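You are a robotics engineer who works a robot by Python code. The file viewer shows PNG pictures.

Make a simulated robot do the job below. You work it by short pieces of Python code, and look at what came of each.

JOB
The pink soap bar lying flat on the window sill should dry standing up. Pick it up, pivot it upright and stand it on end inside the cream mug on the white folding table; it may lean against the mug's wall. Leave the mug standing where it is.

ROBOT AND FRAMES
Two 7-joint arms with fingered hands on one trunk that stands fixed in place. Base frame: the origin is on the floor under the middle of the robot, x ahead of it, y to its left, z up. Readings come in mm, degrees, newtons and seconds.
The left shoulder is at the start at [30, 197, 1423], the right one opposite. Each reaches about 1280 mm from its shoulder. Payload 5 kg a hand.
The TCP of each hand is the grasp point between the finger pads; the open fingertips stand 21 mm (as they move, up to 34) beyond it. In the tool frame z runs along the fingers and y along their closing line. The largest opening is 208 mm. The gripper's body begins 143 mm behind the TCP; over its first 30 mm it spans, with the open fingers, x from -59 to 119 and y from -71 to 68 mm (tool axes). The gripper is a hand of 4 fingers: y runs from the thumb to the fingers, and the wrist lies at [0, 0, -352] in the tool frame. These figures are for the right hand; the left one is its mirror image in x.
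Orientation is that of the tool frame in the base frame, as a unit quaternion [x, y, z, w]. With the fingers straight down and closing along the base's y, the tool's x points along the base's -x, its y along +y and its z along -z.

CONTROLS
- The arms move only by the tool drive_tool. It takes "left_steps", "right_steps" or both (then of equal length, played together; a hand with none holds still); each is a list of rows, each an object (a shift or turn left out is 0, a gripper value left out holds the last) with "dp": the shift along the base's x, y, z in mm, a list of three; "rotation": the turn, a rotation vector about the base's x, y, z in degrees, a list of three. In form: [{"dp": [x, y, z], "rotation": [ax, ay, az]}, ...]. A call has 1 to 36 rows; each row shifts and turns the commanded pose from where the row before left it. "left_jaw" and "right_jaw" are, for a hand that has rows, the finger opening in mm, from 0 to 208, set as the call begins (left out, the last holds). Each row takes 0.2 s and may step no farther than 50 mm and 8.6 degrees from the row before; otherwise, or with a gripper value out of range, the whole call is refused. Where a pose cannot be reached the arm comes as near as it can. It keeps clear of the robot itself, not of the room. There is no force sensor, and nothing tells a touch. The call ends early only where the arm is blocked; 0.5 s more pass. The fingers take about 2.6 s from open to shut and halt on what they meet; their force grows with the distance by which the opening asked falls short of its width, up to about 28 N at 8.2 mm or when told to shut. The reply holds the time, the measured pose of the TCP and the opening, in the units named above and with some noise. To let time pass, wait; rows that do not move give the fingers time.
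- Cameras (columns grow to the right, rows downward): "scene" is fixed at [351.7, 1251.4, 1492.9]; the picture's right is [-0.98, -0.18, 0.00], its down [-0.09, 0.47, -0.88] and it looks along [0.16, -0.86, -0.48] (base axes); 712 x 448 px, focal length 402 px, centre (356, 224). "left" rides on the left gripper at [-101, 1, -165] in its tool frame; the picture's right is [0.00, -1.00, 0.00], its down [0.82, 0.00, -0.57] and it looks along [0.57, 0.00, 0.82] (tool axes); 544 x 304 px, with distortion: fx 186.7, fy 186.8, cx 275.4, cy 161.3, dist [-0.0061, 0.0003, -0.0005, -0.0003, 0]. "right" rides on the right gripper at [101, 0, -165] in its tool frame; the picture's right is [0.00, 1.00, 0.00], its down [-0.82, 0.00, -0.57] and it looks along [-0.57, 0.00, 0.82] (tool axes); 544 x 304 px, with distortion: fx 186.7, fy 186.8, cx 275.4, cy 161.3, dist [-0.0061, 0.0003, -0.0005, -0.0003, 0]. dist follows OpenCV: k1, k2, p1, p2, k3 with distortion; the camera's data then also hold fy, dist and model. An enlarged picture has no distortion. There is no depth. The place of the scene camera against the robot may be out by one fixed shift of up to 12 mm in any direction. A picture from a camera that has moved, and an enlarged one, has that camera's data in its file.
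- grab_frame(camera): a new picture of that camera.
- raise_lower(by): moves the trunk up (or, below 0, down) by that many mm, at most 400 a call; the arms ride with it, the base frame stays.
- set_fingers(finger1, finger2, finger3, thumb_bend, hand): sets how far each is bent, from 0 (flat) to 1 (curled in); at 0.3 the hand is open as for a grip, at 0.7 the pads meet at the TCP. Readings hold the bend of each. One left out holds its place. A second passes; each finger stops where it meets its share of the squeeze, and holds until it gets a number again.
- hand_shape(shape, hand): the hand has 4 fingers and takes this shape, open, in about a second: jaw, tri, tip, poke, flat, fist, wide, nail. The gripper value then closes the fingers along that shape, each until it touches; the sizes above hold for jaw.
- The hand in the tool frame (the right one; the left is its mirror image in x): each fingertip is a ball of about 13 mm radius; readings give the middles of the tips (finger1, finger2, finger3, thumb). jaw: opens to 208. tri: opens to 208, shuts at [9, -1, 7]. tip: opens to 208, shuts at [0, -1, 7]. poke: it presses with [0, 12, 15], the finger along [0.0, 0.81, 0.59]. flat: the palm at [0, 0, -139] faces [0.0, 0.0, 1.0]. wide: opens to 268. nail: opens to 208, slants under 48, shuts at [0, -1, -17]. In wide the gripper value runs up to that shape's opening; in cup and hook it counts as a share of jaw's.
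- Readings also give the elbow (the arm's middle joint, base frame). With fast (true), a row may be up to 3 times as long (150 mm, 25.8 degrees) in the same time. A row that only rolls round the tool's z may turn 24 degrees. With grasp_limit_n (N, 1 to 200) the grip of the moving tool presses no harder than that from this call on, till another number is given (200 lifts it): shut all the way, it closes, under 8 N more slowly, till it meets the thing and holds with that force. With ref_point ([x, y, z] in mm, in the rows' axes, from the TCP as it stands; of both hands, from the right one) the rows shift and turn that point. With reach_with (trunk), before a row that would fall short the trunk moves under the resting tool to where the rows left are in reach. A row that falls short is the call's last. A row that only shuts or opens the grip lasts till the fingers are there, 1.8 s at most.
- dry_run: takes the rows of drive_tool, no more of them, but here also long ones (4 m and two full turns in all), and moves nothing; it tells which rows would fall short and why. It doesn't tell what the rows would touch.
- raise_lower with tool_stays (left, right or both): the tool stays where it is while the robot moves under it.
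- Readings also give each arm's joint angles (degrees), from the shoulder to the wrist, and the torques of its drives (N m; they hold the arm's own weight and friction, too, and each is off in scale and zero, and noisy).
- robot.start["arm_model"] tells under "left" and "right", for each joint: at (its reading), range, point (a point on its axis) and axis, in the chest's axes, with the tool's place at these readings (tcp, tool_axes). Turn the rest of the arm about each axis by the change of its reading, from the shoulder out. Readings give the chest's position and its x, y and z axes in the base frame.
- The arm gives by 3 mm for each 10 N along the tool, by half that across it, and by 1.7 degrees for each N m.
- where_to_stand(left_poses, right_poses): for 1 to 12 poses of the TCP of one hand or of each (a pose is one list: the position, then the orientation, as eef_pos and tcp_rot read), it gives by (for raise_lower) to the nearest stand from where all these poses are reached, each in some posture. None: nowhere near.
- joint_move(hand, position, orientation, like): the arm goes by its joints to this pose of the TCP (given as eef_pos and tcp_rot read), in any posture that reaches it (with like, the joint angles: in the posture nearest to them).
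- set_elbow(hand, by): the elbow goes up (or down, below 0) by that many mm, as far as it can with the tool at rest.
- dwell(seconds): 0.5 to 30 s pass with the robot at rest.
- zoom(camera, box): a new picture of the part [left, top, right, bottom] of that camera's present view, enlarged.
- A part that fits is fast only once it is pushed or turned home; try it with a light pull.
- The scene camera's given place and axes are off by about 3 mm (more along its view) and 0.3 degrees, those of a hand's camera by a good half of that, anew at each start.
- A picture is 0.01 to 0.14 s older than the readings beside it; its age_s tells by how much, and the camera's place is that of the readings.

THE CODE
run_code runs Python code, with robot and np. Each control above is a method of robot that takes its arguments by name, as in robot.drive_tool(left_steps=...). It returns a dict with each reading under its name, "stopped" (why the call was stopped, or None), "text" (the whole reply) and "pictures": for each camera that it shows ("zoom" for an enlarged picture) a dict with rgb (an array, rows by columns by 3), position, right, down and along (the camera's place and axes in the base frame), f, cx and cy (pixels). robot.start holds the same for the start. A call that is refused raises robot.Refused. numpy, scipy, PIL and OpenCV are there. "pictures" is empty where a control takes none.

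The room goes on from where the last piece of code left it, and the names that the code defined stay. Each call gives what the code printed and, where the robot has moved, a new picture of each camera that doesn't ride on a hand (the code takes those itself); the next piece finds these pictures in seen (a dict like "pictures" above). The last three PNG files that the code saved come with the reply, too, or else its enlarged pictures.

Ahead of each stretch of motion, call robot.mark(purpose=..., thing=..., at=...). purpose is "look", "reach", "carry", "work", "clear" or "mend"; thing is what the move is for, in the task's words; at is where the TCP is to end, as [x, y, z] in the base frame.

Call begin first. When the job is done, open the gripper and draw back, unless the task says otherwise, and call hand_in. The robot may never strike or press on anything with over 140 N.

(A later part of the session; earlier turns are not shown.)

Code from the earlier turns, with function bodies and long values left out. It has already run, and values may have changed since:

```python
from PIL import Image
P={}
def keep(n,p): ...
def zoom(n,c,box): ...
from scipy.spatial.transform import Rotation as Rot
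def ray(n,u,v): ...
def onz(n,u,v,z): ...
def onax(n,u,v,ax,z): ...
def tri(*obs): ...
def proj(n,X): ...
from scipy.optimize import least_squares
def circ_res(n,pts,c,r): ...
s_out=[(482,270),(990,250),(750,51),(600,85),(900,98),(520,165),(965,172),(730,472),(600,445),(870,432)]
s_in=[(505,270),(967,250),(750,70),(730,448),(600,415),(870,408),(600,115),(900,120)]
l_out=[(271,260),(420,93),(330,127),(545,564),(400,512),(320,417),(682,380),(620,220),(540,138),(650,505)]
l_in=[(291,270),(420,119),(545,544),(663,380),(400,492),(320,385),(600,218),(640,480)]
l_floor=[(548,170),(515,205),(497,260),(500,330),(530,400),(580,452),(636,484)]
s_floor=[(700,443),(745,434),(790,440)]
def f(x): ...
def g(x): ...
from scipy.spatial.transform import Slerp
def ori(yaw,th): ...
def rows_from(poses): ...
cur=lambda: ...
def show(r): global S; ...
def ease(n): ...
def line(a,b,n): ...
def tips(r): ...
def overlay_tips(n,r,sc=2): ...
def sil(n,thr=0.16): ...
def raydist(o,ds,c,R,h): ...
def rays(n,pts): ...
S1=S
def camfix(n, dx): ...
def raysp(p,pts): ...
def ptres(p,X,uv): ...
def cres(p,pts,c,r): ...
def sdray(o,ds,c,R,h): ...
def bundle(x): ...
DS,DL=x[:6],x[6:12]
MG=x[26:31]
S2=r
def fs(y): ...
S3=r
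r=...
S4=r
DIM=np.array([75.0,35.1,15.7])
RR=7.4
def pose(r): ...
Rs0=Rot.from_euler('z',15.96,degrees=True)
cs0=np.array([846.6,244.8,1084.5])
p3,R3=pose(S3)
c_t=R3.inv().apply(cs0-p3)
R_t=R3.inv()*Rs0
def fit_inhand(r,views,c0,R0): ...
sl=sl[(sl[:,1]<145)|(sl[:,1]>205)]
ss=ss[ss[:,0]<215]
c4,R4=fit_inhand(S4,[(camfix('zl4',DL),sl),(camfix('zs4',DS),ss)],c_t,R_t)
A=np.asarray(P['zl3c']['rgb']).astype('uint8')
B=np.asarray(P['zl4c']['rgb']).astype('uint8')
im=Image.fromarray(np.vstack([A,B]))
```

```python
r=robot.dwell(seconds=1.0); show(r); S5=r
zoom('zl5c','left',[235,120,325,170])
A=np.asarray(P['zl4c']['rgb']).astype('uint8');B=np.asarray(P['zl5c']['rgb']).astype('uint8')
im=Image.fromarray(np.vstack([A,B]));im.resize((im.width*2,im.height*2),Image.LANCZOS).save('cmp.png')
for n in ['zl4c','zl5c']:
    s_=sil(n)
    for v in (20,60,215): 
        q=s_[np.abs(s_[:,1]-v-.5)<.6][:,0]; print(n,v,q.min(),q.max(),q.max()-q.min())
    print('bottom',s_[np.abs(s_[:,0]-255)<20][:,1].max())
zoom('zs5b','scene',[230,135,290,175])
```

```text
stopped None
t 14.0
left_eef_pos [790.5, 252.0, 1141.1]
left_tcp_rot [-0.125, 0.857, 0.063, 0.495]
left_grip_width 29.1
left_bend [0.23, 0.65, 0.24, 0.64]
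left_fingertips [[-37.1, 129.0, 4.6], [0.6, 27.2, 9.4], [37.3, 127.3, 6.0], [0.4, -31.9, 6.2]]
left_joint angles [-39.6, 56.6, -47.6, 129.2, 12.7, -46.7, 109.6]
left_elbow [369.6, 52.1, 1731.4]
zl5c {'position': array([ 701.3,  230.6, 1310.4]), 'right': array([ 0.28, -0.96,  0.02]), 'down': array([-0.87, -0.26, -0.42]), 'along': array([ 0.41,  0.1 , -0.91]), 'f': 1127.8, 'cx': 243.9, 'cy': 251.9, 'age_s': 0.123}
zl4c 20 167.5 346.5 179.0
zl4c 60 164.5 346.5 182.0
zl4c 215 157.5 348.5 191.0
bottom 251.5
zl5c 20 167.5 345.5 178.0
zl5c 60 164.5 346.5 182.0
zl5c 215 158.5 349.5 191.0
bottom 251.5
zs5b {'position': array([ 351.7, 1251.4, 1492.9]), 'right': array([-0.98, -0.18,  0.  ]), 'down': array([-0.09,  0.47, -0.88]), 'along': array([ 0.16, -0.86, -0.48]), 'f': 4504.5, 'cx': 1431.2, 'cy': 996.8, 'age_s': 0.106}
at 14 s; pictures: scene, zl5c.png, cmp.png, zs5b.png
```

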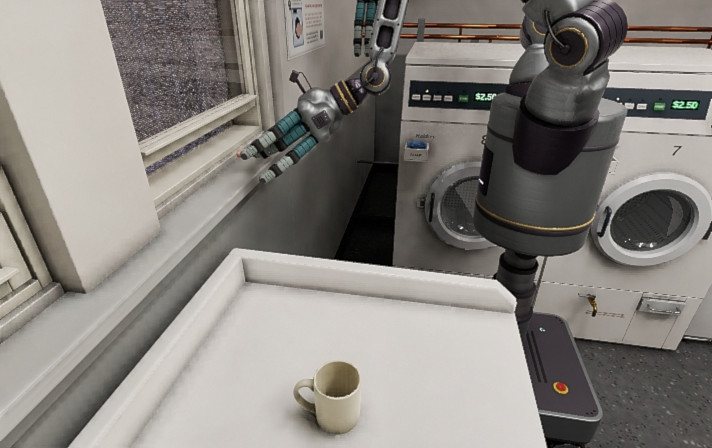

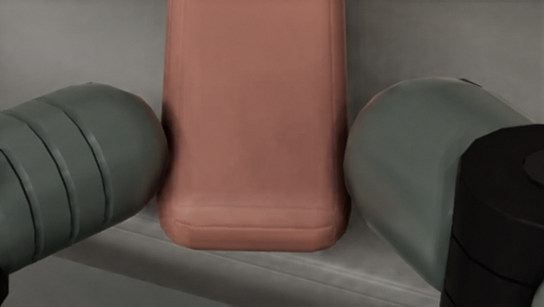

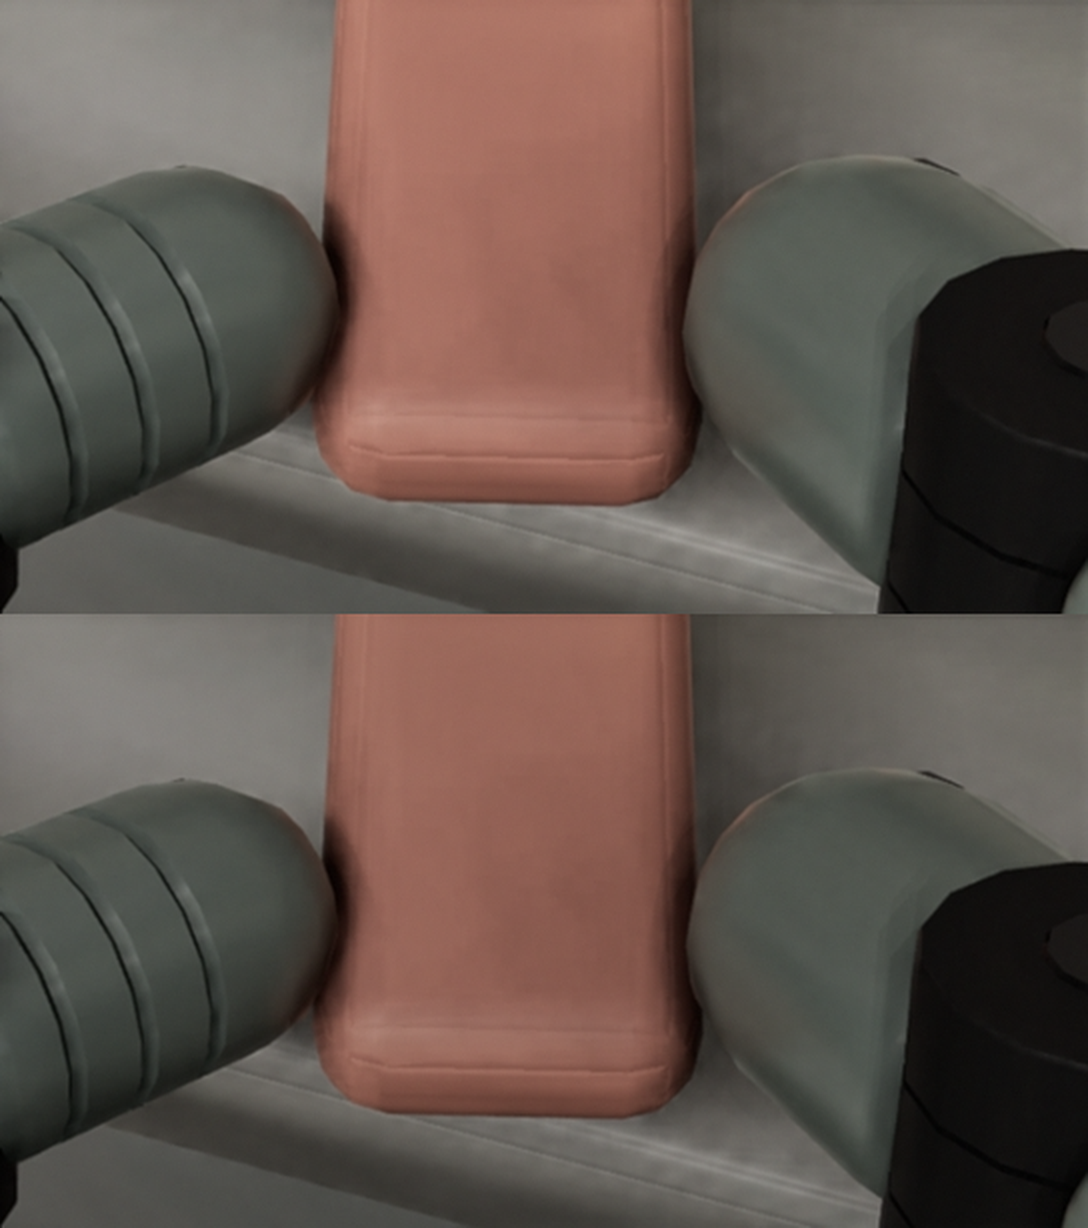

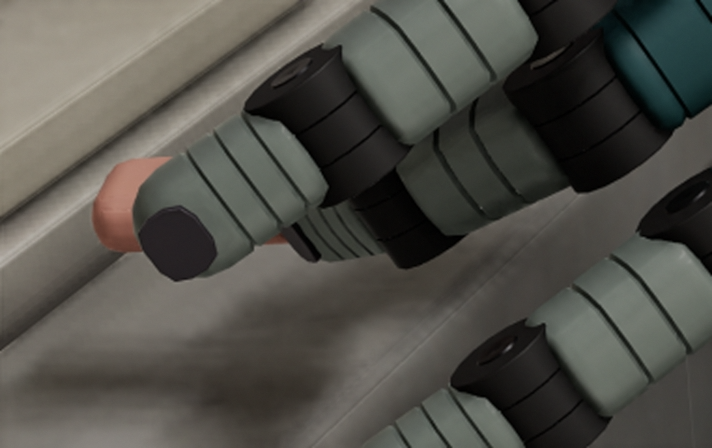

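```python
def soapR(yaw,lam):
    y_=np.radians(yaw);a=np.array([np.cos(y_),np.sin(y_),0]);y=np.array([-np.sin(y_),np.cos(y_),0]);l=np.radians(lam)
    x=np.sin(l)*a-np.cos(l)*np.array([0,0,1.]);return Rot.from_matrix(np.c_[x,y,np.cross(x,y)]),a
def place_pose(mug,yaw,lam,s_top,zbot,c_t,R_t):
    Rs,a=soapR(yaw,lam);x=Rs.apply([1,0,0])
    top=np.r_[mug[:2],0]+s_top*a; c=top+30*x; c[2]=zbot+37.5*np.cos(np.radians(lam))
    Rt=Rs*R_t.inv(); return c-Rt.apply(c_t),Rt
pp=place_pose(MG,16,7,-19,946+28,c4,R4); print(pp[0],pp[1].as_quat(),pp[1].apply([0,0,1]))
n=26; ps=line(cur(),pp,n); ee=ease(n)
ps=[(p+np.array([0,0,30*np.sin(np.pi*s)]),R) for (p,R),s in zip(ps,ee)]
rows=rows_from(ps); print(max(np.linalg.norm(x['dp']) for x in rows),max(np.linalg.norm(x['rotation']) for x in rows))
d=robot.dry_run(left_steps=rows); print(d['text'])
if 'every row is in reach' in d['text']:
    robot.mark(purpose='carry',thing='pink soap bar',at=[float(v) for v in pp[0]-[0,0,80]])
    r=robot.drive_tool(left_steps=rows); show(r); S6=r
    keep('left6',robot.grab_frame(camera='left')['pictures']['left'])
    zoom('zl6','left',[175,10,375,190])
    zoom('zs6','scene',[255,290,435,440])
```

```text
[ 458.25  792.67 1042.77] [-0.15  0.97 -0.02 -0.19] [-0.36 -0.1  -0.93]
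33.75757369237717 4.194744987360289
every row is in reach
left fingertips at the last pose, as now bent (base frame): [[449.0, 926.0, 1026.0], [446.0, 819.0, 1034.0], [384.0, 904.0, 1053.0], [466.0, 763.0, 1037.0]]
stopped None
t 20.4
left_eef_pos [458.3, 793.5, 1044.2]
left_tcp_rot [-0.154, 0.97, -0.023, -0.186]
left_grip_width 29.6
left_bend [0.24, 0.65, 0.23, 0.64]
left_fingertips [[-36.7, 127.7, 4.7], [-0.4, 26.5, 8.4], [36.8, 127.7, 4.8], [0.4, -31.9, 6.2]]
left_joint angles [40.8, 49.7, -14.6, 61.0, -13.9, 73.7, 65.5]
left_elbow [321.5, 539.5, 1593.3]
left6 {'position': array([ 606.1,  839.1, 1157.9]), 'right': array([ 0.31, -0.95, -0.01]), 'down': array([-0.52, -0.18,  0.83]), 'along': array([-0.79, -0.25, -0.55]), 'f': 186.7, 'cx': 275.4, 'cy': 161.3, 'fy': 186.8, 'dist': array([-0.01,  0.  , -0.  , -0.  ,  0.  ]), 'model': 'radial', 'age_s': 0.112}
zl6 {'position': array([ 606.1,  839.1, 1157.9]), 'right': array([ 0.31, -0.95, -0.01]), 'down': array([-0.52, -0.18,  0.83]), 'along': array([-0.79, -0.25, -0.55]), 'f': 317.5, 'cx': 272.4, 'cy': 258.2, 'age_s': 0.112}
zs6 {'position': array([ 351.7, 1251.4, 1492.9]), 'right': array([-0.98, -0.18,  0.  ]), 'down': array([-0.09,  0.47, -0.88]), 'along': array([ 0.16, -0.86, -0.48]), 'f': 1201.2, 'cx': 388.9, 'cy': -197.1, 'age_s': 0.128}
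at 20 s; pictures: scene, left6.png, zl6.png, zs6.png
```

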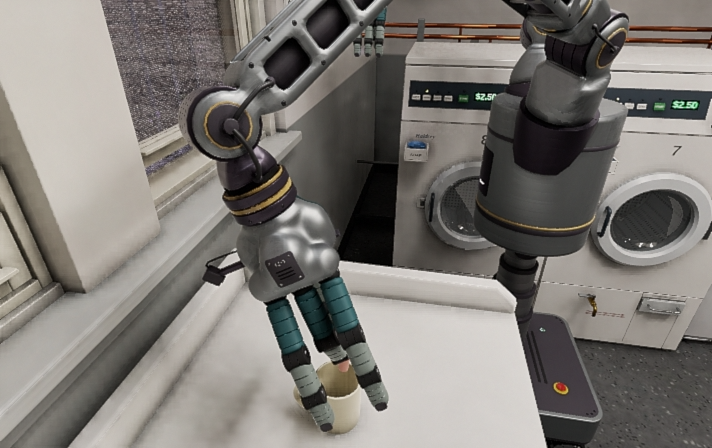

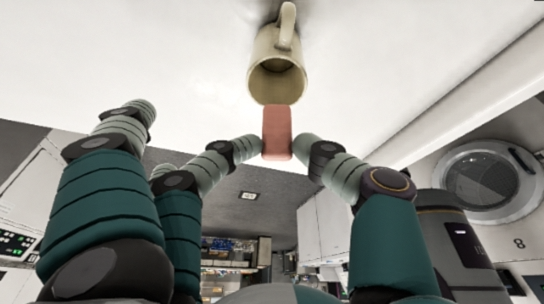

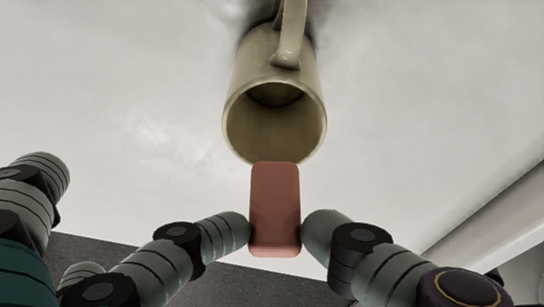

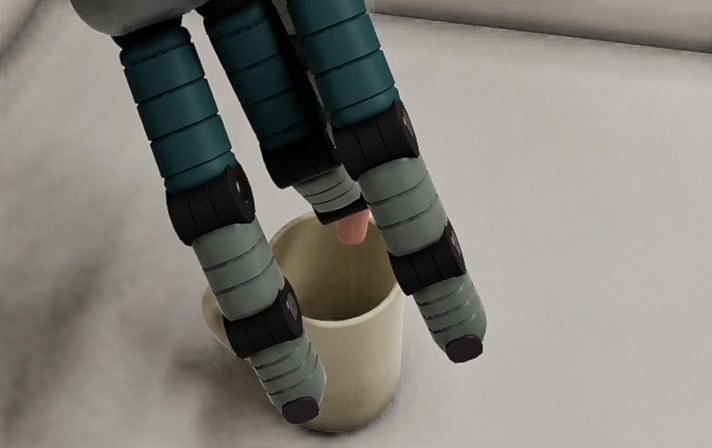

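```python
zoom('zl6m','left',[222,48,332,112])
zoom('zl6s','left',[215,95,340,168])
zoom('zs6s','scene',[305,340,380,400])
for n in ['zl6m','zl6s','zs6s']:
    im=Image.open(n+'.png'); im=im.resize((im.width*2,im.height*2),Image.LANCZOS); im.save(n+'_big.png')
```

```text
zl6m {'position': array([ 606.1,  839.1, 1157.9]), 'right': array([ 0.31, -0.95, -0.01]), 'down': array([-0.52, -0.18,  0.83]), 'along': array([-0.79, -0.25, -0.55]), 'f': 893.3, 'cx': 264.1, 'cy': 542.7, 'age_s': 0.112}
zl6s {'position': array([ 606.1,  839.1, 1157.9]), 'right': array([ 0.31, -0.95, -0.01]), 'down': array([-0.52, -0.18,  0.83]), 'along': array([-0.79, -0.25, -0.55]), 'f': 785.1, 'cx': 262.9, 'cy': 278.9, 'age_s': 0.112}
zs6s {'position': array([ 351.7, 1251.4, 1492.9]), 'right': array([-0.98, -0.18,  0.  ]), 'down': array([-0.09,  0.47, -0.88]), 'along': array([ 0.16, -0.86, -0.48]), 'f': 3003.0, 'cx': 456.8, 'cy': -866.1, 'age_s': 0.128}
at 20 s; pictures: zl6m_big.png, zl6s_big.png, zs6s_big.png
```

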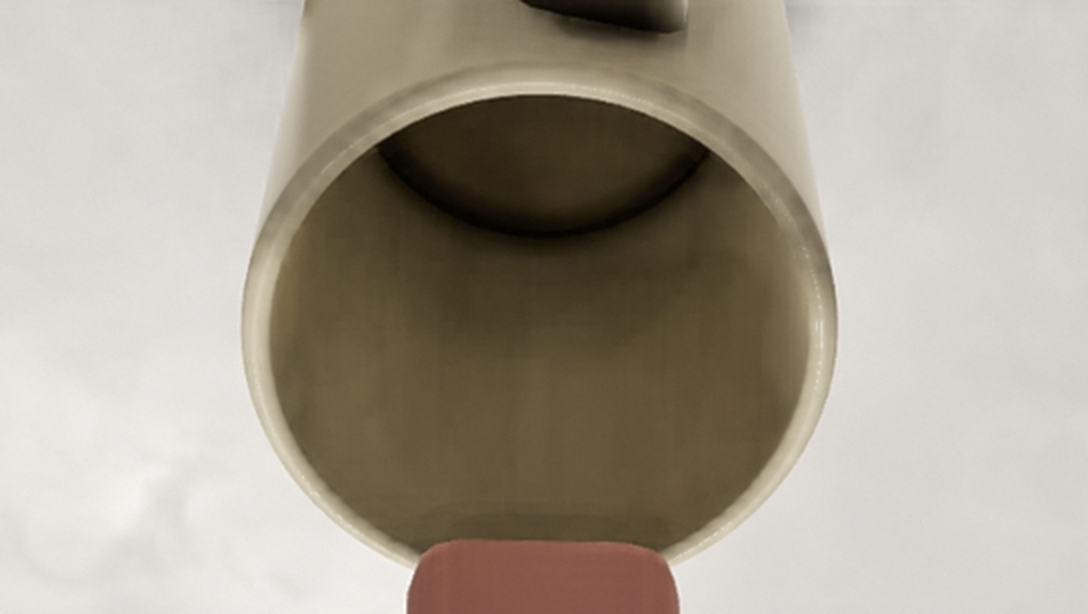

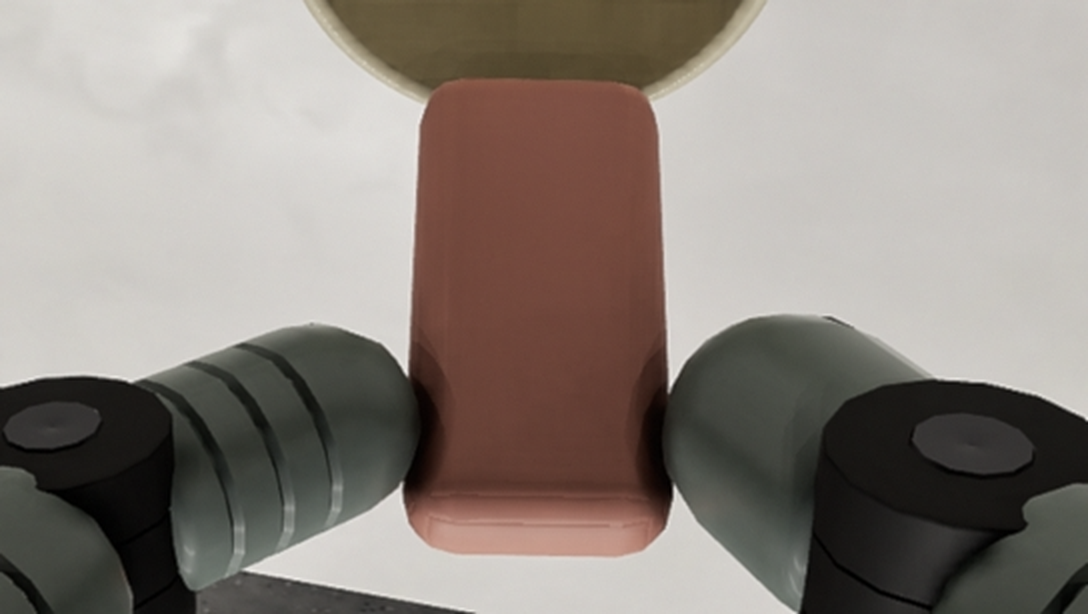

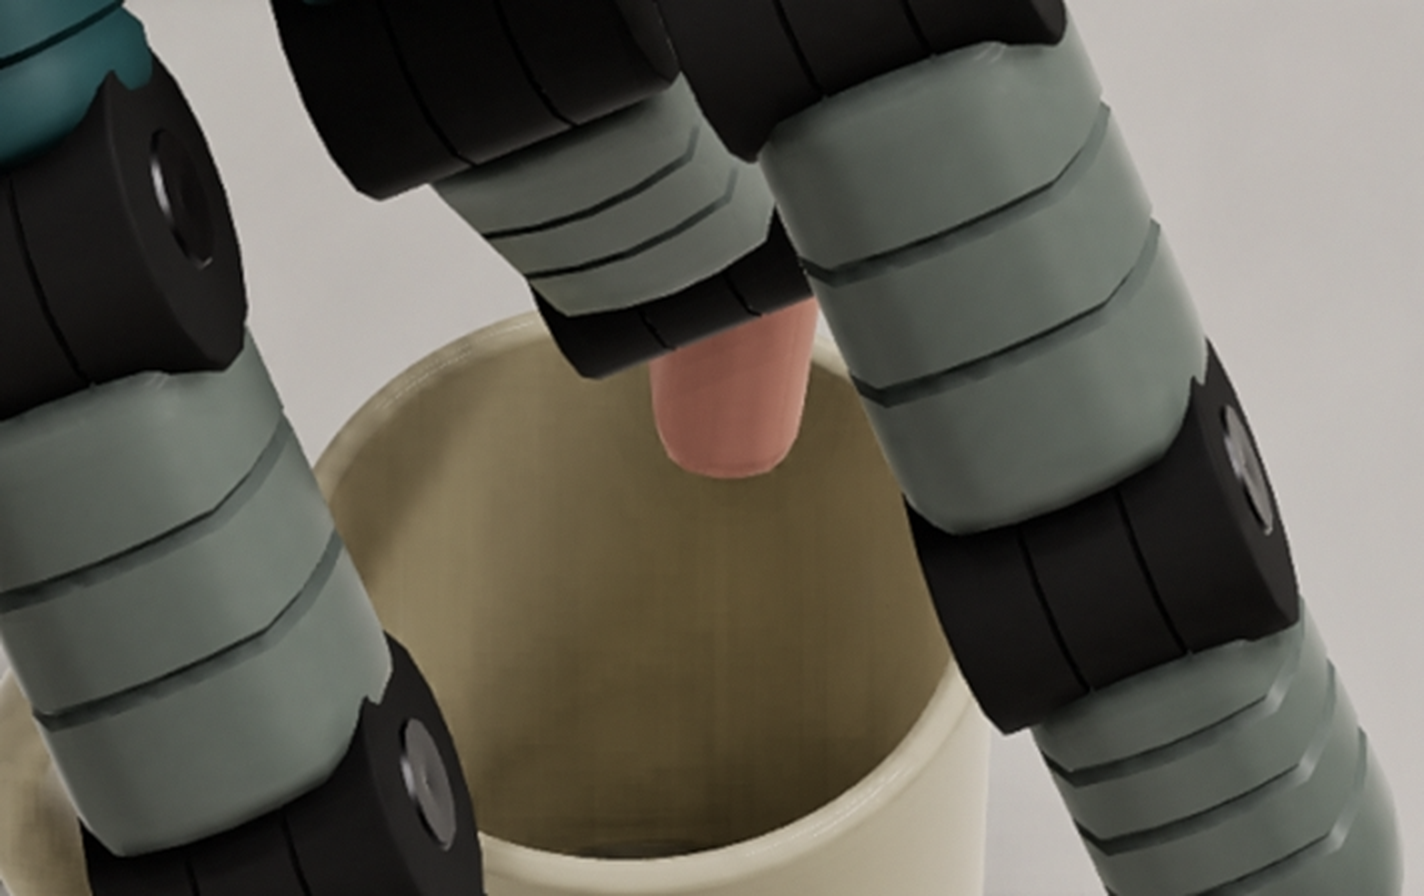

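```python
m_in=[(540,95),(440,110),(640,110),(350,168),(735,168),(290,250),(795,250),(271,340),(808,340),(290,425),(790,425),(340,498),(745,492),(415,552),(675,548)]
m_out=[(242,330),(837,320),(255,410),(825,410),(310,500),(780,492),(400,563),(690,560)]
m_floor=[(381,158),(420,198),(480,227),(540,236),(600,228),(660,200),(706,158)]
def torus(p,pts,c,Rm,rt):
    o,d=raysp(p,np.array(pts)/2); a=np.linspace(0,2*np.pi,1440)
    C=c+Rm*np.c_[np.cos(a),np.sin(a),0*a]-o
    return np.array([np.linalg.norm(np.cross(C,di),axis=1).min() for di in d])-rt
def fm(y):
    c=y[:3];Rm,rt=y[3:5];res=[y[5:8]/1.0,y[8:11]/1.2,y[11:14]/1.8,[(rt-1.8)/.3]]
    p6=camfix('zl6m',DL+np.r_[y[5:8],0,0,0]);p0=camfix('zl_mug2',DL+np.r_[y[8:11],0,0,0]);ps=camfix('zs_mug2',DS+np.r_[y[11:14],0,0,0])
    res+=[torus(p6,m_in+m_out,c,Rm,rt)/.4,torus(p0,l_in+l_out,c,Rm,rt)/.7,torus(ps,s_in+s_out,c,Rm,rt)/.7]
    cf=np.array([c[0],c[1],y[14]])
    res+=[cres(p6,m_floor,cf,y[15])/.7,cres(p0,l_floor,cf,y[15])/1.2,cres(ps,s_floor,cf,y[15])/1.2]
    return np.concatenate(res)
s=least_squares(fm,np.r_[465,796,943,37.6,1.8,np.zeros(9),858,33],loss='soft_l1');print(s.x,np.std(s.fun));print(np.sqrt(np.diag(np.linalg.inv(s.jac.T@s.jac))))
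MG2=s.x.copy()
sl=sil('zl6s')[::10]; sl=sl[(sl[:,1]<165)|(sl[:,1]>250)]
ss=np.array([(650,375),(655,420),(675,462),(725,478),(775,468),(800,425),(808,370),(816,310)])/2
c6,R6=fit_inhand(S6,[(camfix('zl6s',DL),sl),(camfix('zs6s',DS+np.r_[MG2[11:14],0,0,0]),ss)],c4,R4)
p,R=pose(S6); print(c6,'world c',p+R.apply(c6),'axes',(R*R6).as_matrix().T, tips(S6))
```

```text
[465.55 796.57 945.02  37.65   1.69   0.16   0.33   0.39  -0.08  -0.18
  -0.56  -0.48   1.44  -0.21 858.    33.9 ] 0.49542006761269697
[0.84 0.79 1.44 0.17 0.08 0.78 0.94 0.91 0.98 0.9  1.11 0.89 1.26 1.7
 2.41 0.9 ]
delta [-2.99 -1.47  2.79 -1.1   0.75  0.82] sd [0.33 0.19 0.59 0.9  0.64 1.42] rms 0.5892277257748991
[-7.58 -0.79 34.97] world c [ 452.87  791.38 1008.88] axes [[ 0.11  0.04 -0.99]
 [-0.26  0.97  0.01]
 [ 0.96  0.26  0.12]] [array([ 449.8 ,  925.18, 1027.94]), array([ 447.54,  817.97, 1036.58]), array([ 384.84,  903.83, 1054.9 ]), array([ 465.56,  762.4 , 1038.18])]
at 20 s; pictures: none, as the robot has not moved
```

```python
CT=[]
for n,r in [('left0',robot.start),('zl1b',S1),('zl2b',S2),('zl3c',S3),('zl4',S4),('zl5c',S5),('zl6s',S6)]:
    p,R=pose(r);q=P[n];B=R.inv().apply(np.array([q['right'],q['down'],q['along']]))
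    pt=R.inv().apply(q['position']-p);CT.append((pt,B))
    print(n,pt,np.degrees(np.arctan2(B[2,0],B[2,2])).round(2),np.degrees(B[2,1]).round(2),np.degrees(B[0,0]).round(2),'TCP in cam',(B@(-pt)))
```

```text
left0 [ -99.8    0.6 -162.8] 34.92 -0.18 -0.28 TCP in cam [  0.04 -11.39 190.62]
zl1b [ -99.76   -1.43 -163.68] 34.79 -0.09 -0.28 TCP in cam [ -1.67 -11.44 191.33]
zl2b [ -99.89   -0.38 -163.39] 34.95 -0.1 -0.25 TCP in cam [ -0.66 -11.74 191.16]
zl3c [-101.96   -1.66 -164.63] 34.82 0.01 -0.22 TCP in cam [ -1.58 -10.3  193.36]
zl4 [ -99.59    1.78 -164.88] 34.94 -0.32 -0.27 TCP in cam [  0.74 -12.79 192.2 ]
zl5c [-100.53    1.46 -164.22] 34.79 -0.19 -0.2 TCP in cam [  0.86 -11.15 192.22]
zl6s [-101.95   -0.6  -162.66] 34.8 -0.23 -0.27 TCP in cam [ -1.35  -9.1  191.76]
at 20 s; pictures: none, as the robot has not moved
```

```python
p1,R1=pose(S1); q=camfix('zl1b',DL)
MOUNT=(R1.inv().apply(q['position']-p1),R1.inv().apply(np.array([q['right'],q['down'],q['along']])))
print(MOUNT[0])
def handcam(n,p,R):
    q=dict(P[n]);q['position']=p+R.apply(MOUNT[0]);q['right'],q['down'],q['along']=R.apply(MOUNT[1]);return q
sl6=sl; ss6=ss
def fj(y):
    c=y[:3];Rm,rt=y[3:5]; p,R=pose(S6); p=p+y[5:8]
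    res=[y[5:8]/0.9,y[8:11]/1.5,y[11:14]/1.8,[(rt-1.8)/.3],y[16:19]/3,y[19:22]/3]
    p6=handcam('zl6m',p,R);p0=camfix('zl_mug2',DL+np.r_[y[8:11],0,0,0]);dss=DS+np.r_[y[11:14],0,0,0];ps=camfix('zs_mug2',dss)
    res+=[torus(p6,m_in+m_out,c,Rm,rt)/.4,torus(p0,l_in+l_out,c,Rm,rt)/.7,torus(ps,s_in+s_out,c,Rm,rt)/.7]
    cf=np.array([c[0],c[1],y[14]])
    res+=[cres(p6,m_floor,cf,y[15])/.7,cres(p0,l_floor,cf,y[15])/1.2,cres(ps,s_floor,cf,y[15])/1.2]
    cs=p+R.apply(c_t+y[16:19]);Rs=R*Rot.from_rotvec(y[19:22],degrees=True)*R_t
    for cam,s_,w in ((handcam('zl6s',p,R),sl6,.8),(camfix('zs6s',dss),ss6,.4)):
        o,d=raysp(cam,s_); res.append((sdray(o,d,cs,Rs,DIM/2-RR)-RR)/w)
    return np.concatenate(res)
s=least_squares(fj,np.r_[MG2[:5],np.zeros(9),858,33.9,np.zeros(6)],loss='soft_l1');y=s.x;print(y,np.std(s.fun));print(np.sqrt(np.diag(np.linalg.inv(s.jac.T@s.jac))))
MG3=y[:5].copy(); DS6=DS+np.r_[y[11:14],0,0,0]; ZF=y[14]
c6=c_t+y[16:19];R6=Rot.from_rotvec(y[19:22],degrees=True)*R_t
p,R=pose(S6);p6true=p+y[5:8]; cw=p6true+R.apply(c6);Rw=R*R6;a16=soapR(16,7)[1];l16=np.array([-a16[1],a16[0],0])
print('c6',c6,Rw.as_matrix().T)
for nm,X in dict(top=cw-30*Rw.apply([1,0,0]),bot=cw+30*Rw.apply([1,0,0]),finger=tips(S6)[1]+y[5:8],thumb=tips(S6)[3]+y[5:8]).items():
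    d=X-MG3[:3];print(nm,'s %.1f lat %.1f dz %.1f'%(d@a16,d@l16,d[2]))
# lowest points of finger and thumb outline, in the pinch's plane
cam=handcam('zl6s',p6true,R)
for nm,uv in dict(fin_low=(315,323),fin_d1=(240,343),fin_d2=(140,381),th_low=(795,314),th_nail=(835,317),th_d=(935,380),hub=(960,381)).items():
    o,d=raysp(cam,np.array([uv])/2);d=d[0];nrm=R.apply([1,0,0]);t=((p6true-o)@nrm)/(d@nrm);print(nm,R.inv().apply(o+t*d-p6true))
```

```text
[ -99.44    0.64 -163.08]
[464.29 796.16 945.47  37.76   1.68   0.47  -0.03  -0.15   0.39   1.16
  -0.36   0.81   1.04  -0.43 858.16  34.     2.67  -0.51   1.99   0.19
   1.55   0.71] 0.5134939704054539
[0.94 0.78 1.23 0.16 0.08 0.89 0.77 0.84 1.09 1.15 1.22 0.97 1.08 1.71
 2.25 0.92 0.62 0.22 1.14 0.95 0.86 1.45]
c6 [-5.41 -1.01 34.03] [[ 0.11  0.04 -0.99]
 [-0.28  0.96  0.01]
 [ 0.96  0.27  0.12]]
top s -17.0 lat -2.2 dz 94.7
bot s -10.0 lat -1.6 dz 35.1
finger s -9.7 lat 25.4 dz 91.0
thumb s -7.6 lat -33.0 dz 92.6
fin_low [-0.   30.56 38.18]
fin_d1 [ 0.   40.21 31.9 ]
fin_d2 [ 0.   51.75 20.79]
th_low [  0.   -37.83  41.84]
th_nail [  0.   -43.42  40.94]
th_d [  0.   -53.74  22.18]
hub [  0.   -57.01  21.94]
at 20 s; pictures: none, as the robot has not moved
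```

```python
pf,Rf=place_pose(MG3,16,8.5,-21.5,900,c6,R6)
th=pf+Rf.apply(S6['left_fingertips'][3]); pf[2]+=MG3[2]+19.3-th[2]
for k in (1,3):
    d=pf+Rf.apply(S6['left_fingertips'][k])-MG3[:3];print(k,d@a16,d@l16,d[2])
print('soap bottom',(pf+Rf.apply(c6))[2]-37.2, pf-p6true,(Rf*pose(S6)[1].inv()).as_rotvec(degrees=True))
n=9;ee=ease(n);sl_=Slerp([0,1],Rot.concatenate([pose(S6)[1],Rf]))
ps=[]
for s_ in ee:
    e=min(1,s_*2); ps.append((p6true+(pf-p6true)*np.array([e,e,s_]),sl_(e)))
robot.mark(purpose='carry',thing='pink soap bar',at=[float(v) for v in pf])
r=robot.drive_tool(left_steps=rows_from(ps)); show(r); S7=r
zoom('zl7','left',[195,85,355,180])
zoom('zs7','scene',[285,345,395,440])
for n in ['zl7']:
    im=Image.open(n+'.png'); im=im.resize((im.width*2,im.height*2),Image.LANCZOS); im.save(n+'_big.png')
```

```text
1 -14.029314899574167 27.578975102388537 17.06278079688161
3 -12.09335832687806 -30.792995246279936 19.299999999999955
soap bottom 899.4739048371122 [ -5.06   0.86 -73.53] [-0.03 -1.93 -0.01]
stopped None
t 22.7
left_eef_pos [452.3, 793.9, 971.1]
left_tcp_rot [-0.152, 0.973, -0.025, -0.173]
left_grip_width 29.5
left_bend [0.23, 0.65, 0.23, 0.64]
left_fingertips [[-37.1, 128.0, 3.1], [-0.4, 26.5, 8.4], [37.0, 126.8, 5.0], [0.4, -31.9, 6.2]]
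left_joint angles [43.8, 53.7, -12.5, 61.4, -14.4, 67.8, 65.7]
left_elbow [320.1, 555.5, 1556.5]
zl7 {'position': array([ 596.2,  840.5, 1090.2]), 'right': array([ 0.31, -0.95, -0.  ]), 'down': array([-0.54, -0.18,  0.82]), 'along': array([-0.78, -0.26, -0.57]), 'f': 603.3, 'cx': 273.0, 'cy': 246.6, 'age_s': 0.106}
zs7 {'position': array([ 351.7, 1251.4, 1492.9]), 'right': array([-0.98, -0.18,  0.  ]), 'down': array([-0.09,  0.47, -0.88]), 'along': array([ 0.16, -0.86, -0.48]), 'f': 1896.6, 'cx': 431.5, 'cy': -570.6, 'age_s': 0.122}
at 23 s; pictures: scene, zl7.png, zs7.png, zl7_big.png
```

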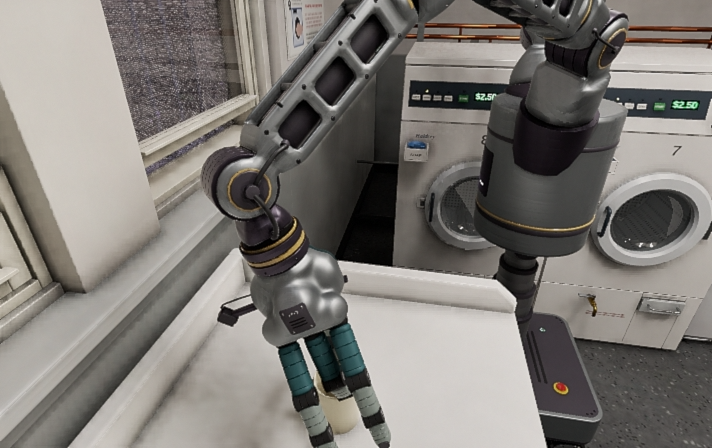

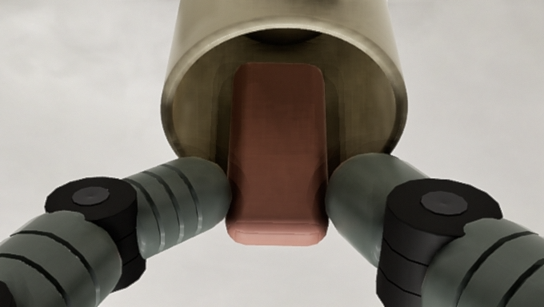

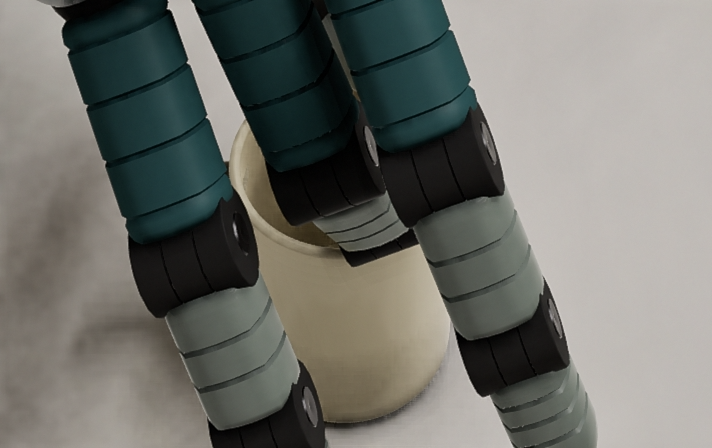

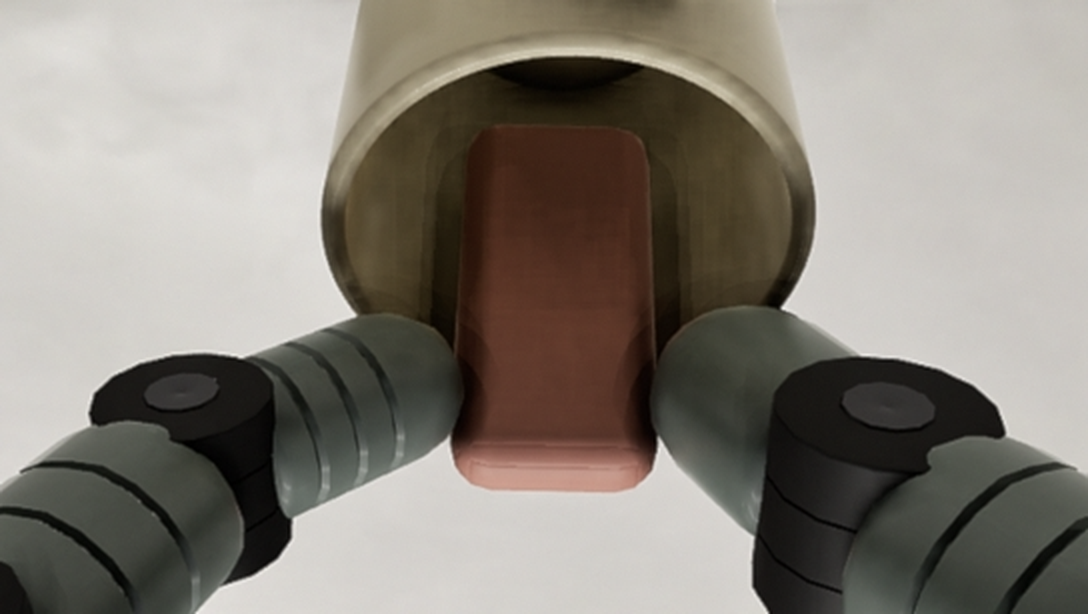

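```python
in7=[(570,56),(490,68),(650,66),(420,103),(720,102),(370,155),(770,155),(345,215),(792,215),(355,275),(785,270)]
out7=[(321,215),(816,215),(330,270),(807,265),(350,305),(785,302)]
p,R=pose(S7);cam=handcam('zl7',p,R)
s=least_squares(lambda c:np.r_[torus(cam,in7+out7,c,MG3[3],MG3[4])/.3,(c-MG3[:3])/3],MG3[:3]);c7=s.x;print(c7,c7-MG3[:3],np.std(s.fun))
cw=p+R.apply(c6);Rw=R*R6;print(Rw.as_matrix().T)
for nm,X in dict(top=cw-30*Rw.apply([1,0,0]),bot=cw+30*Rw.apply([1,0,0]),finger=tips(S7)[1],thumb=tips(S7)[3]).items():
    d=X-c7;print(nm,'s %.1f lat %.1f dz %.1f'%(d@a16,d@l16,d[2]))
print('fall',cw[2]-37.2-(c7[2]-(MG3[2]-ZF)))
```

```text
[464.23 794.93 944.46] [-0.07 -1.23 -1.01] 0.9044203625783556
[[ 0.14  0.04 -0.99]
 [-0.27  0.96  0.  ]
 [ 0.95  0.27  0.14]]
top s -22.6 lat 1.2 dz 22.5
bot s -14.1 lat 1.3 dz -36.9
finger s -15.1 lat 28.7 dz 18.7
thumb s -13.3 lat -29.6 dz 20.8
fall 42.930206503184195
at 23 s; pictures: none, as the robot has not moved
```

```python
robot.mark(purpose='clear',thing='pink soap bar',at=[500,790,1130])
r=robot.drive_tool(left_steps=[dict(dp=[0,0,0])]*3,left_jaw=45); show(r); S8=r
zoom('zl8','left',[195,65,355,170])
zoom('zs8','scene',[285,345,395,440])
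```

```text
stopped None
t 24.5
left_eef_pos [452.5, 793.9, 971.2]
left_tcp_rot [-0.152, 0.973, -0.025, -0.173]
left_grip_width 45.1
left_bend [0.02, 0.61, 0.0, 0.61]
left_fingertips [[-36.7, 158.0, -14.7], [-0.3, 34.4, 8.2], [37.7, 164.7, -19.4], [-0.4, -38.4, 5.7]]
left_joint angles [43.8, 53.7, -12.5, 61.5, -14.4, 67.8, 65.7]
left_elbow [322.9, 554.2, 1558.3]
zl8 {'position': array([ 596.3,  840.4, 1090.3]), 'right': array([ 0.31, -0.95, -0.  ]), 'down': array([-0.54, -0.18,  0.82]), 'along': array([-0.78, -0.25, -0.57]), 'f': 545.2, 'cx': 273.0, 'cy': 281.5, 'age_s': 0.1}
zs8 {'position': array([ 351.7, 1251.4, 1492.9]), 'right': array([-0.98, -0.18,  0.  ]), 'down': array([-0.09,  0.47, -0.88]), 'along': array([ 0.16, -0.86, -0.48]), 'f': 1896.6, 'cx': 431.5, 'cy': -570.6, 'age_s': 0.116}
at 25 s; pictures: scene, zl8.png, zs8.png
```

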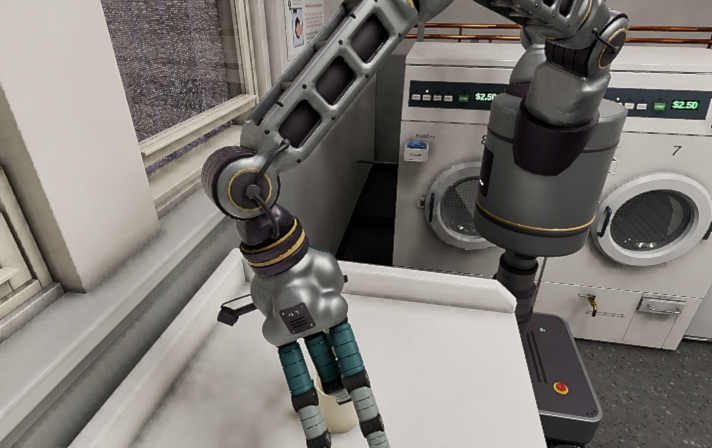

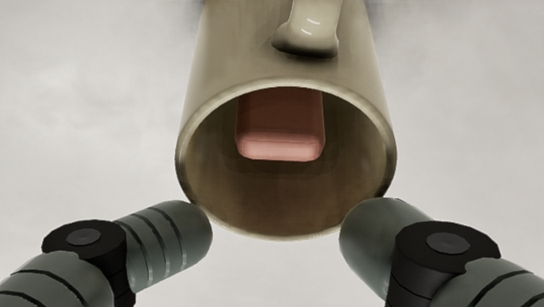

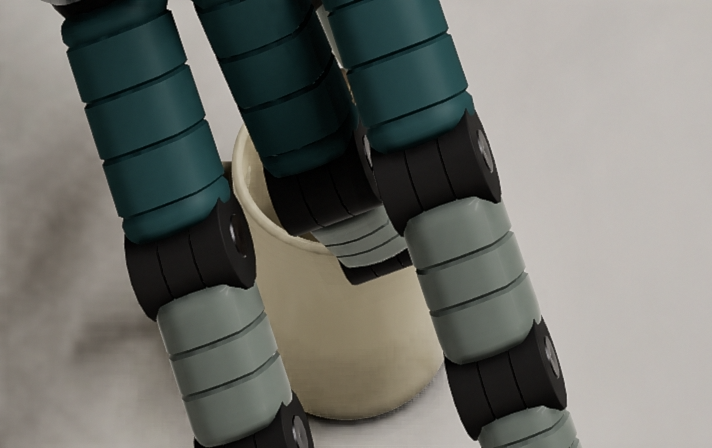

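```python
zoom('zl8b','left',[235,80,325,140])
im=Image.open('zl8b.png'); im=im.resize((im.width*2,im.height*2),Image.LANCZOS); im=Image.fromarray((255*(np.asarray(im)/255.)**0.7).astype('uint8')); im.save('zl8b_big.png')
p,R=pose(S8);cam=handcam('zl8',p,R)
for lam,sb_ in [(13,-13),(0,-14),(25,0),(35,9),(45,17),(50,21)]:
    Rs,a=soapR(16,lam);xs=Rs.apply([1,0,0]); b=np.r_[c7[:2],ZF-1+7.4]+sb_*a; t=b-60.2*xs
    print(lam,'top s %.1f'%((t-c7)@a),'v of top edge',proj(cam,t+7.4*cam['down']), 'half width px',17.55*cam['f']/((t-cam['position'])@cam['along']))
```

```text
zl8b {'position': array([ 596.3,  840.4, 1090.3]), 'right': array([ 0.31, -0.95, -0.  ]), 'down': array([-0.54, -0.18,  0.82]), 'along': array([-0.78, -0.25, -0.57]), 'f': 955.3, 'cx': 248.2, 'cy': 415.9, 'age_s': 0.1}
13 top s -26.5 v of top edge [279.59 200.06] half width px 41.4984763928906
0 top s -14.0 v of top edge [280.92 181.15] half width px 43.60585880624527
25 top s -25.4 v of top edge [279.71 191.21] half width px 41.23792085515681
35 top s -25.5 v of top edge [279.71 182.56] half width px 40.696052051903344
45 top s -25.6 v of top edge [279.72 171.65] half width px 40.03017021620163
50 top s -25.1 v of top edge [279.77 164.74] half width px 39.721495324104865
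at 25 s; pictures: zl8b.png, zl8b_big.png
```

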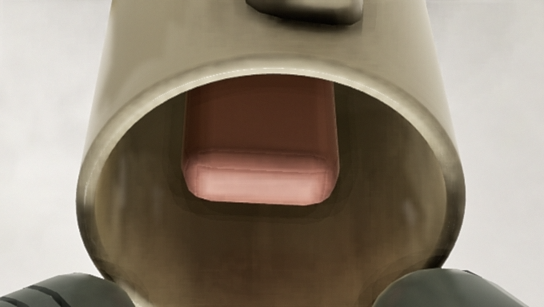

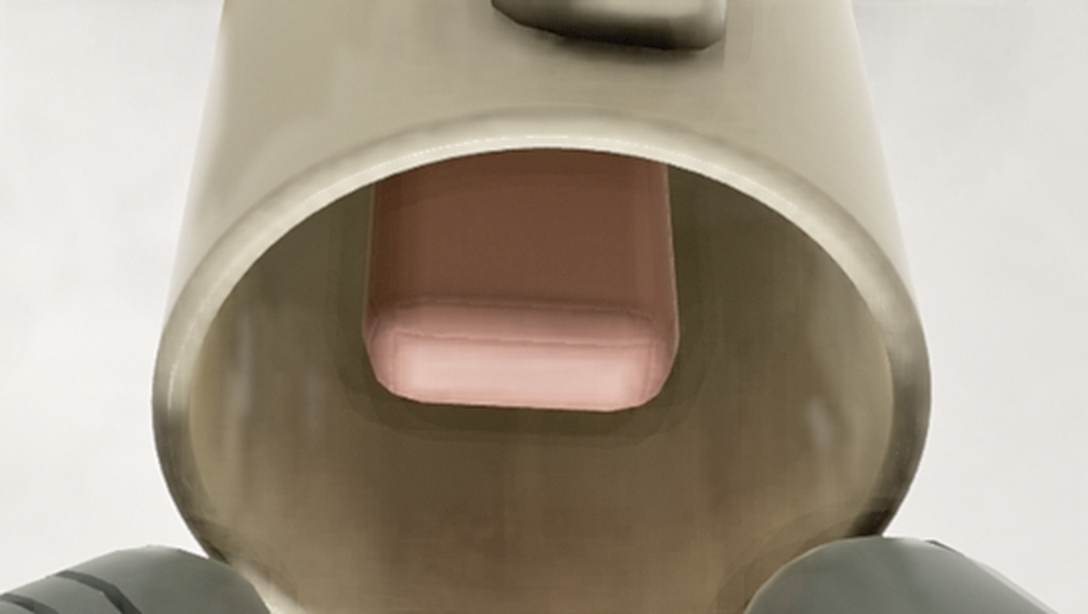

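```python
pe=np.r_[c7[:2],1130]-55*a16; Re=ori(16,90); p0,R0=cur(); sl_=Slerp([0,1],Rot.concatenate([R0,Re]))
ps=[(p0+(pe-p0)*np.array([s_**2,s_**2,s_]),sl_(min(1,s_**1.5))) for s_ in ease(10)]
robot.mark(purpose='clear',thing='pink soap bar',at=[float(v) for v in pe])
r=robot.drive_tool(left_steps=rows_from(ps),left_jaw=90); show(r); S9=r
p,R=pose(S9); uv=proj(robot.grab_frame(camera='left')['pictures']['left'],np.r_[c7[:2],925]); print(uv)
zoom('zl9','left',[int(uv[0]-48),max(0,int(uv[1]-32)),int(uv[0]+48),int(uv[1]+32)])
zoom('zs9','scene',[285,355,385,440])
for n in ['zl9','zs9']:
    im=Image.open(n+'.png'); im=im.resize((im.width*2,im.height*2),Image.LANCZOS); im=Image.fromarray((255*(np.asarray(im)/255.)**0.75).astype('uint8')); im.save(n+'_big.png')
```

```text
stopped None
t 27.3
left_eef_pos [411.7, 782.4, 1127.8]
left_tcp_rot [-0.143, 0.99, -0.002, 0.001]
left_grip_width 88.8
left_bend [0.0, 0.53, 0.0, 0.53]
left_fingertips [[-37.5, 163.7, -19.2], [0.0, 57.5, 8.8], [37.7, 164.7, -19.4], [-0.3, -60.4, 6.2]]
left_joint angles [47.2, 24.4, -9.8, 92.7, -9.4, 46.9, 56.2]
left_elbow [183.7, 509.2, 1755.1]
[275.4   64.35]
zl9 {'position': array([ 509. ,  809.8, 1291.3]), 'right': array([ 0.28, -0.96,  0.  ]), 'down': array([-0.79, -0.23,  0.57]), 'along': array([-0.55, -0.17, -0.82]), 'f': 892.2, 'cx': 273.5, 'cy': 618.8, 'age_s': 0.11}
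zs9 {'position': array([ 351.7, 1251.4, 1492.9]), 'right': array([-0.98, -0.18,  0.  ]), 'down': array([-0.09,  0.47, -0.88]), 'along': array([ 0.16, -0.86, -0.48]), 'f': 2119.8, 'cx': 466.7, 'cy': -690.4, 'age_s': 0.126}
at 27 s; pictures: scene, zs9.png, zl9_big.png, zs9_big.png
```

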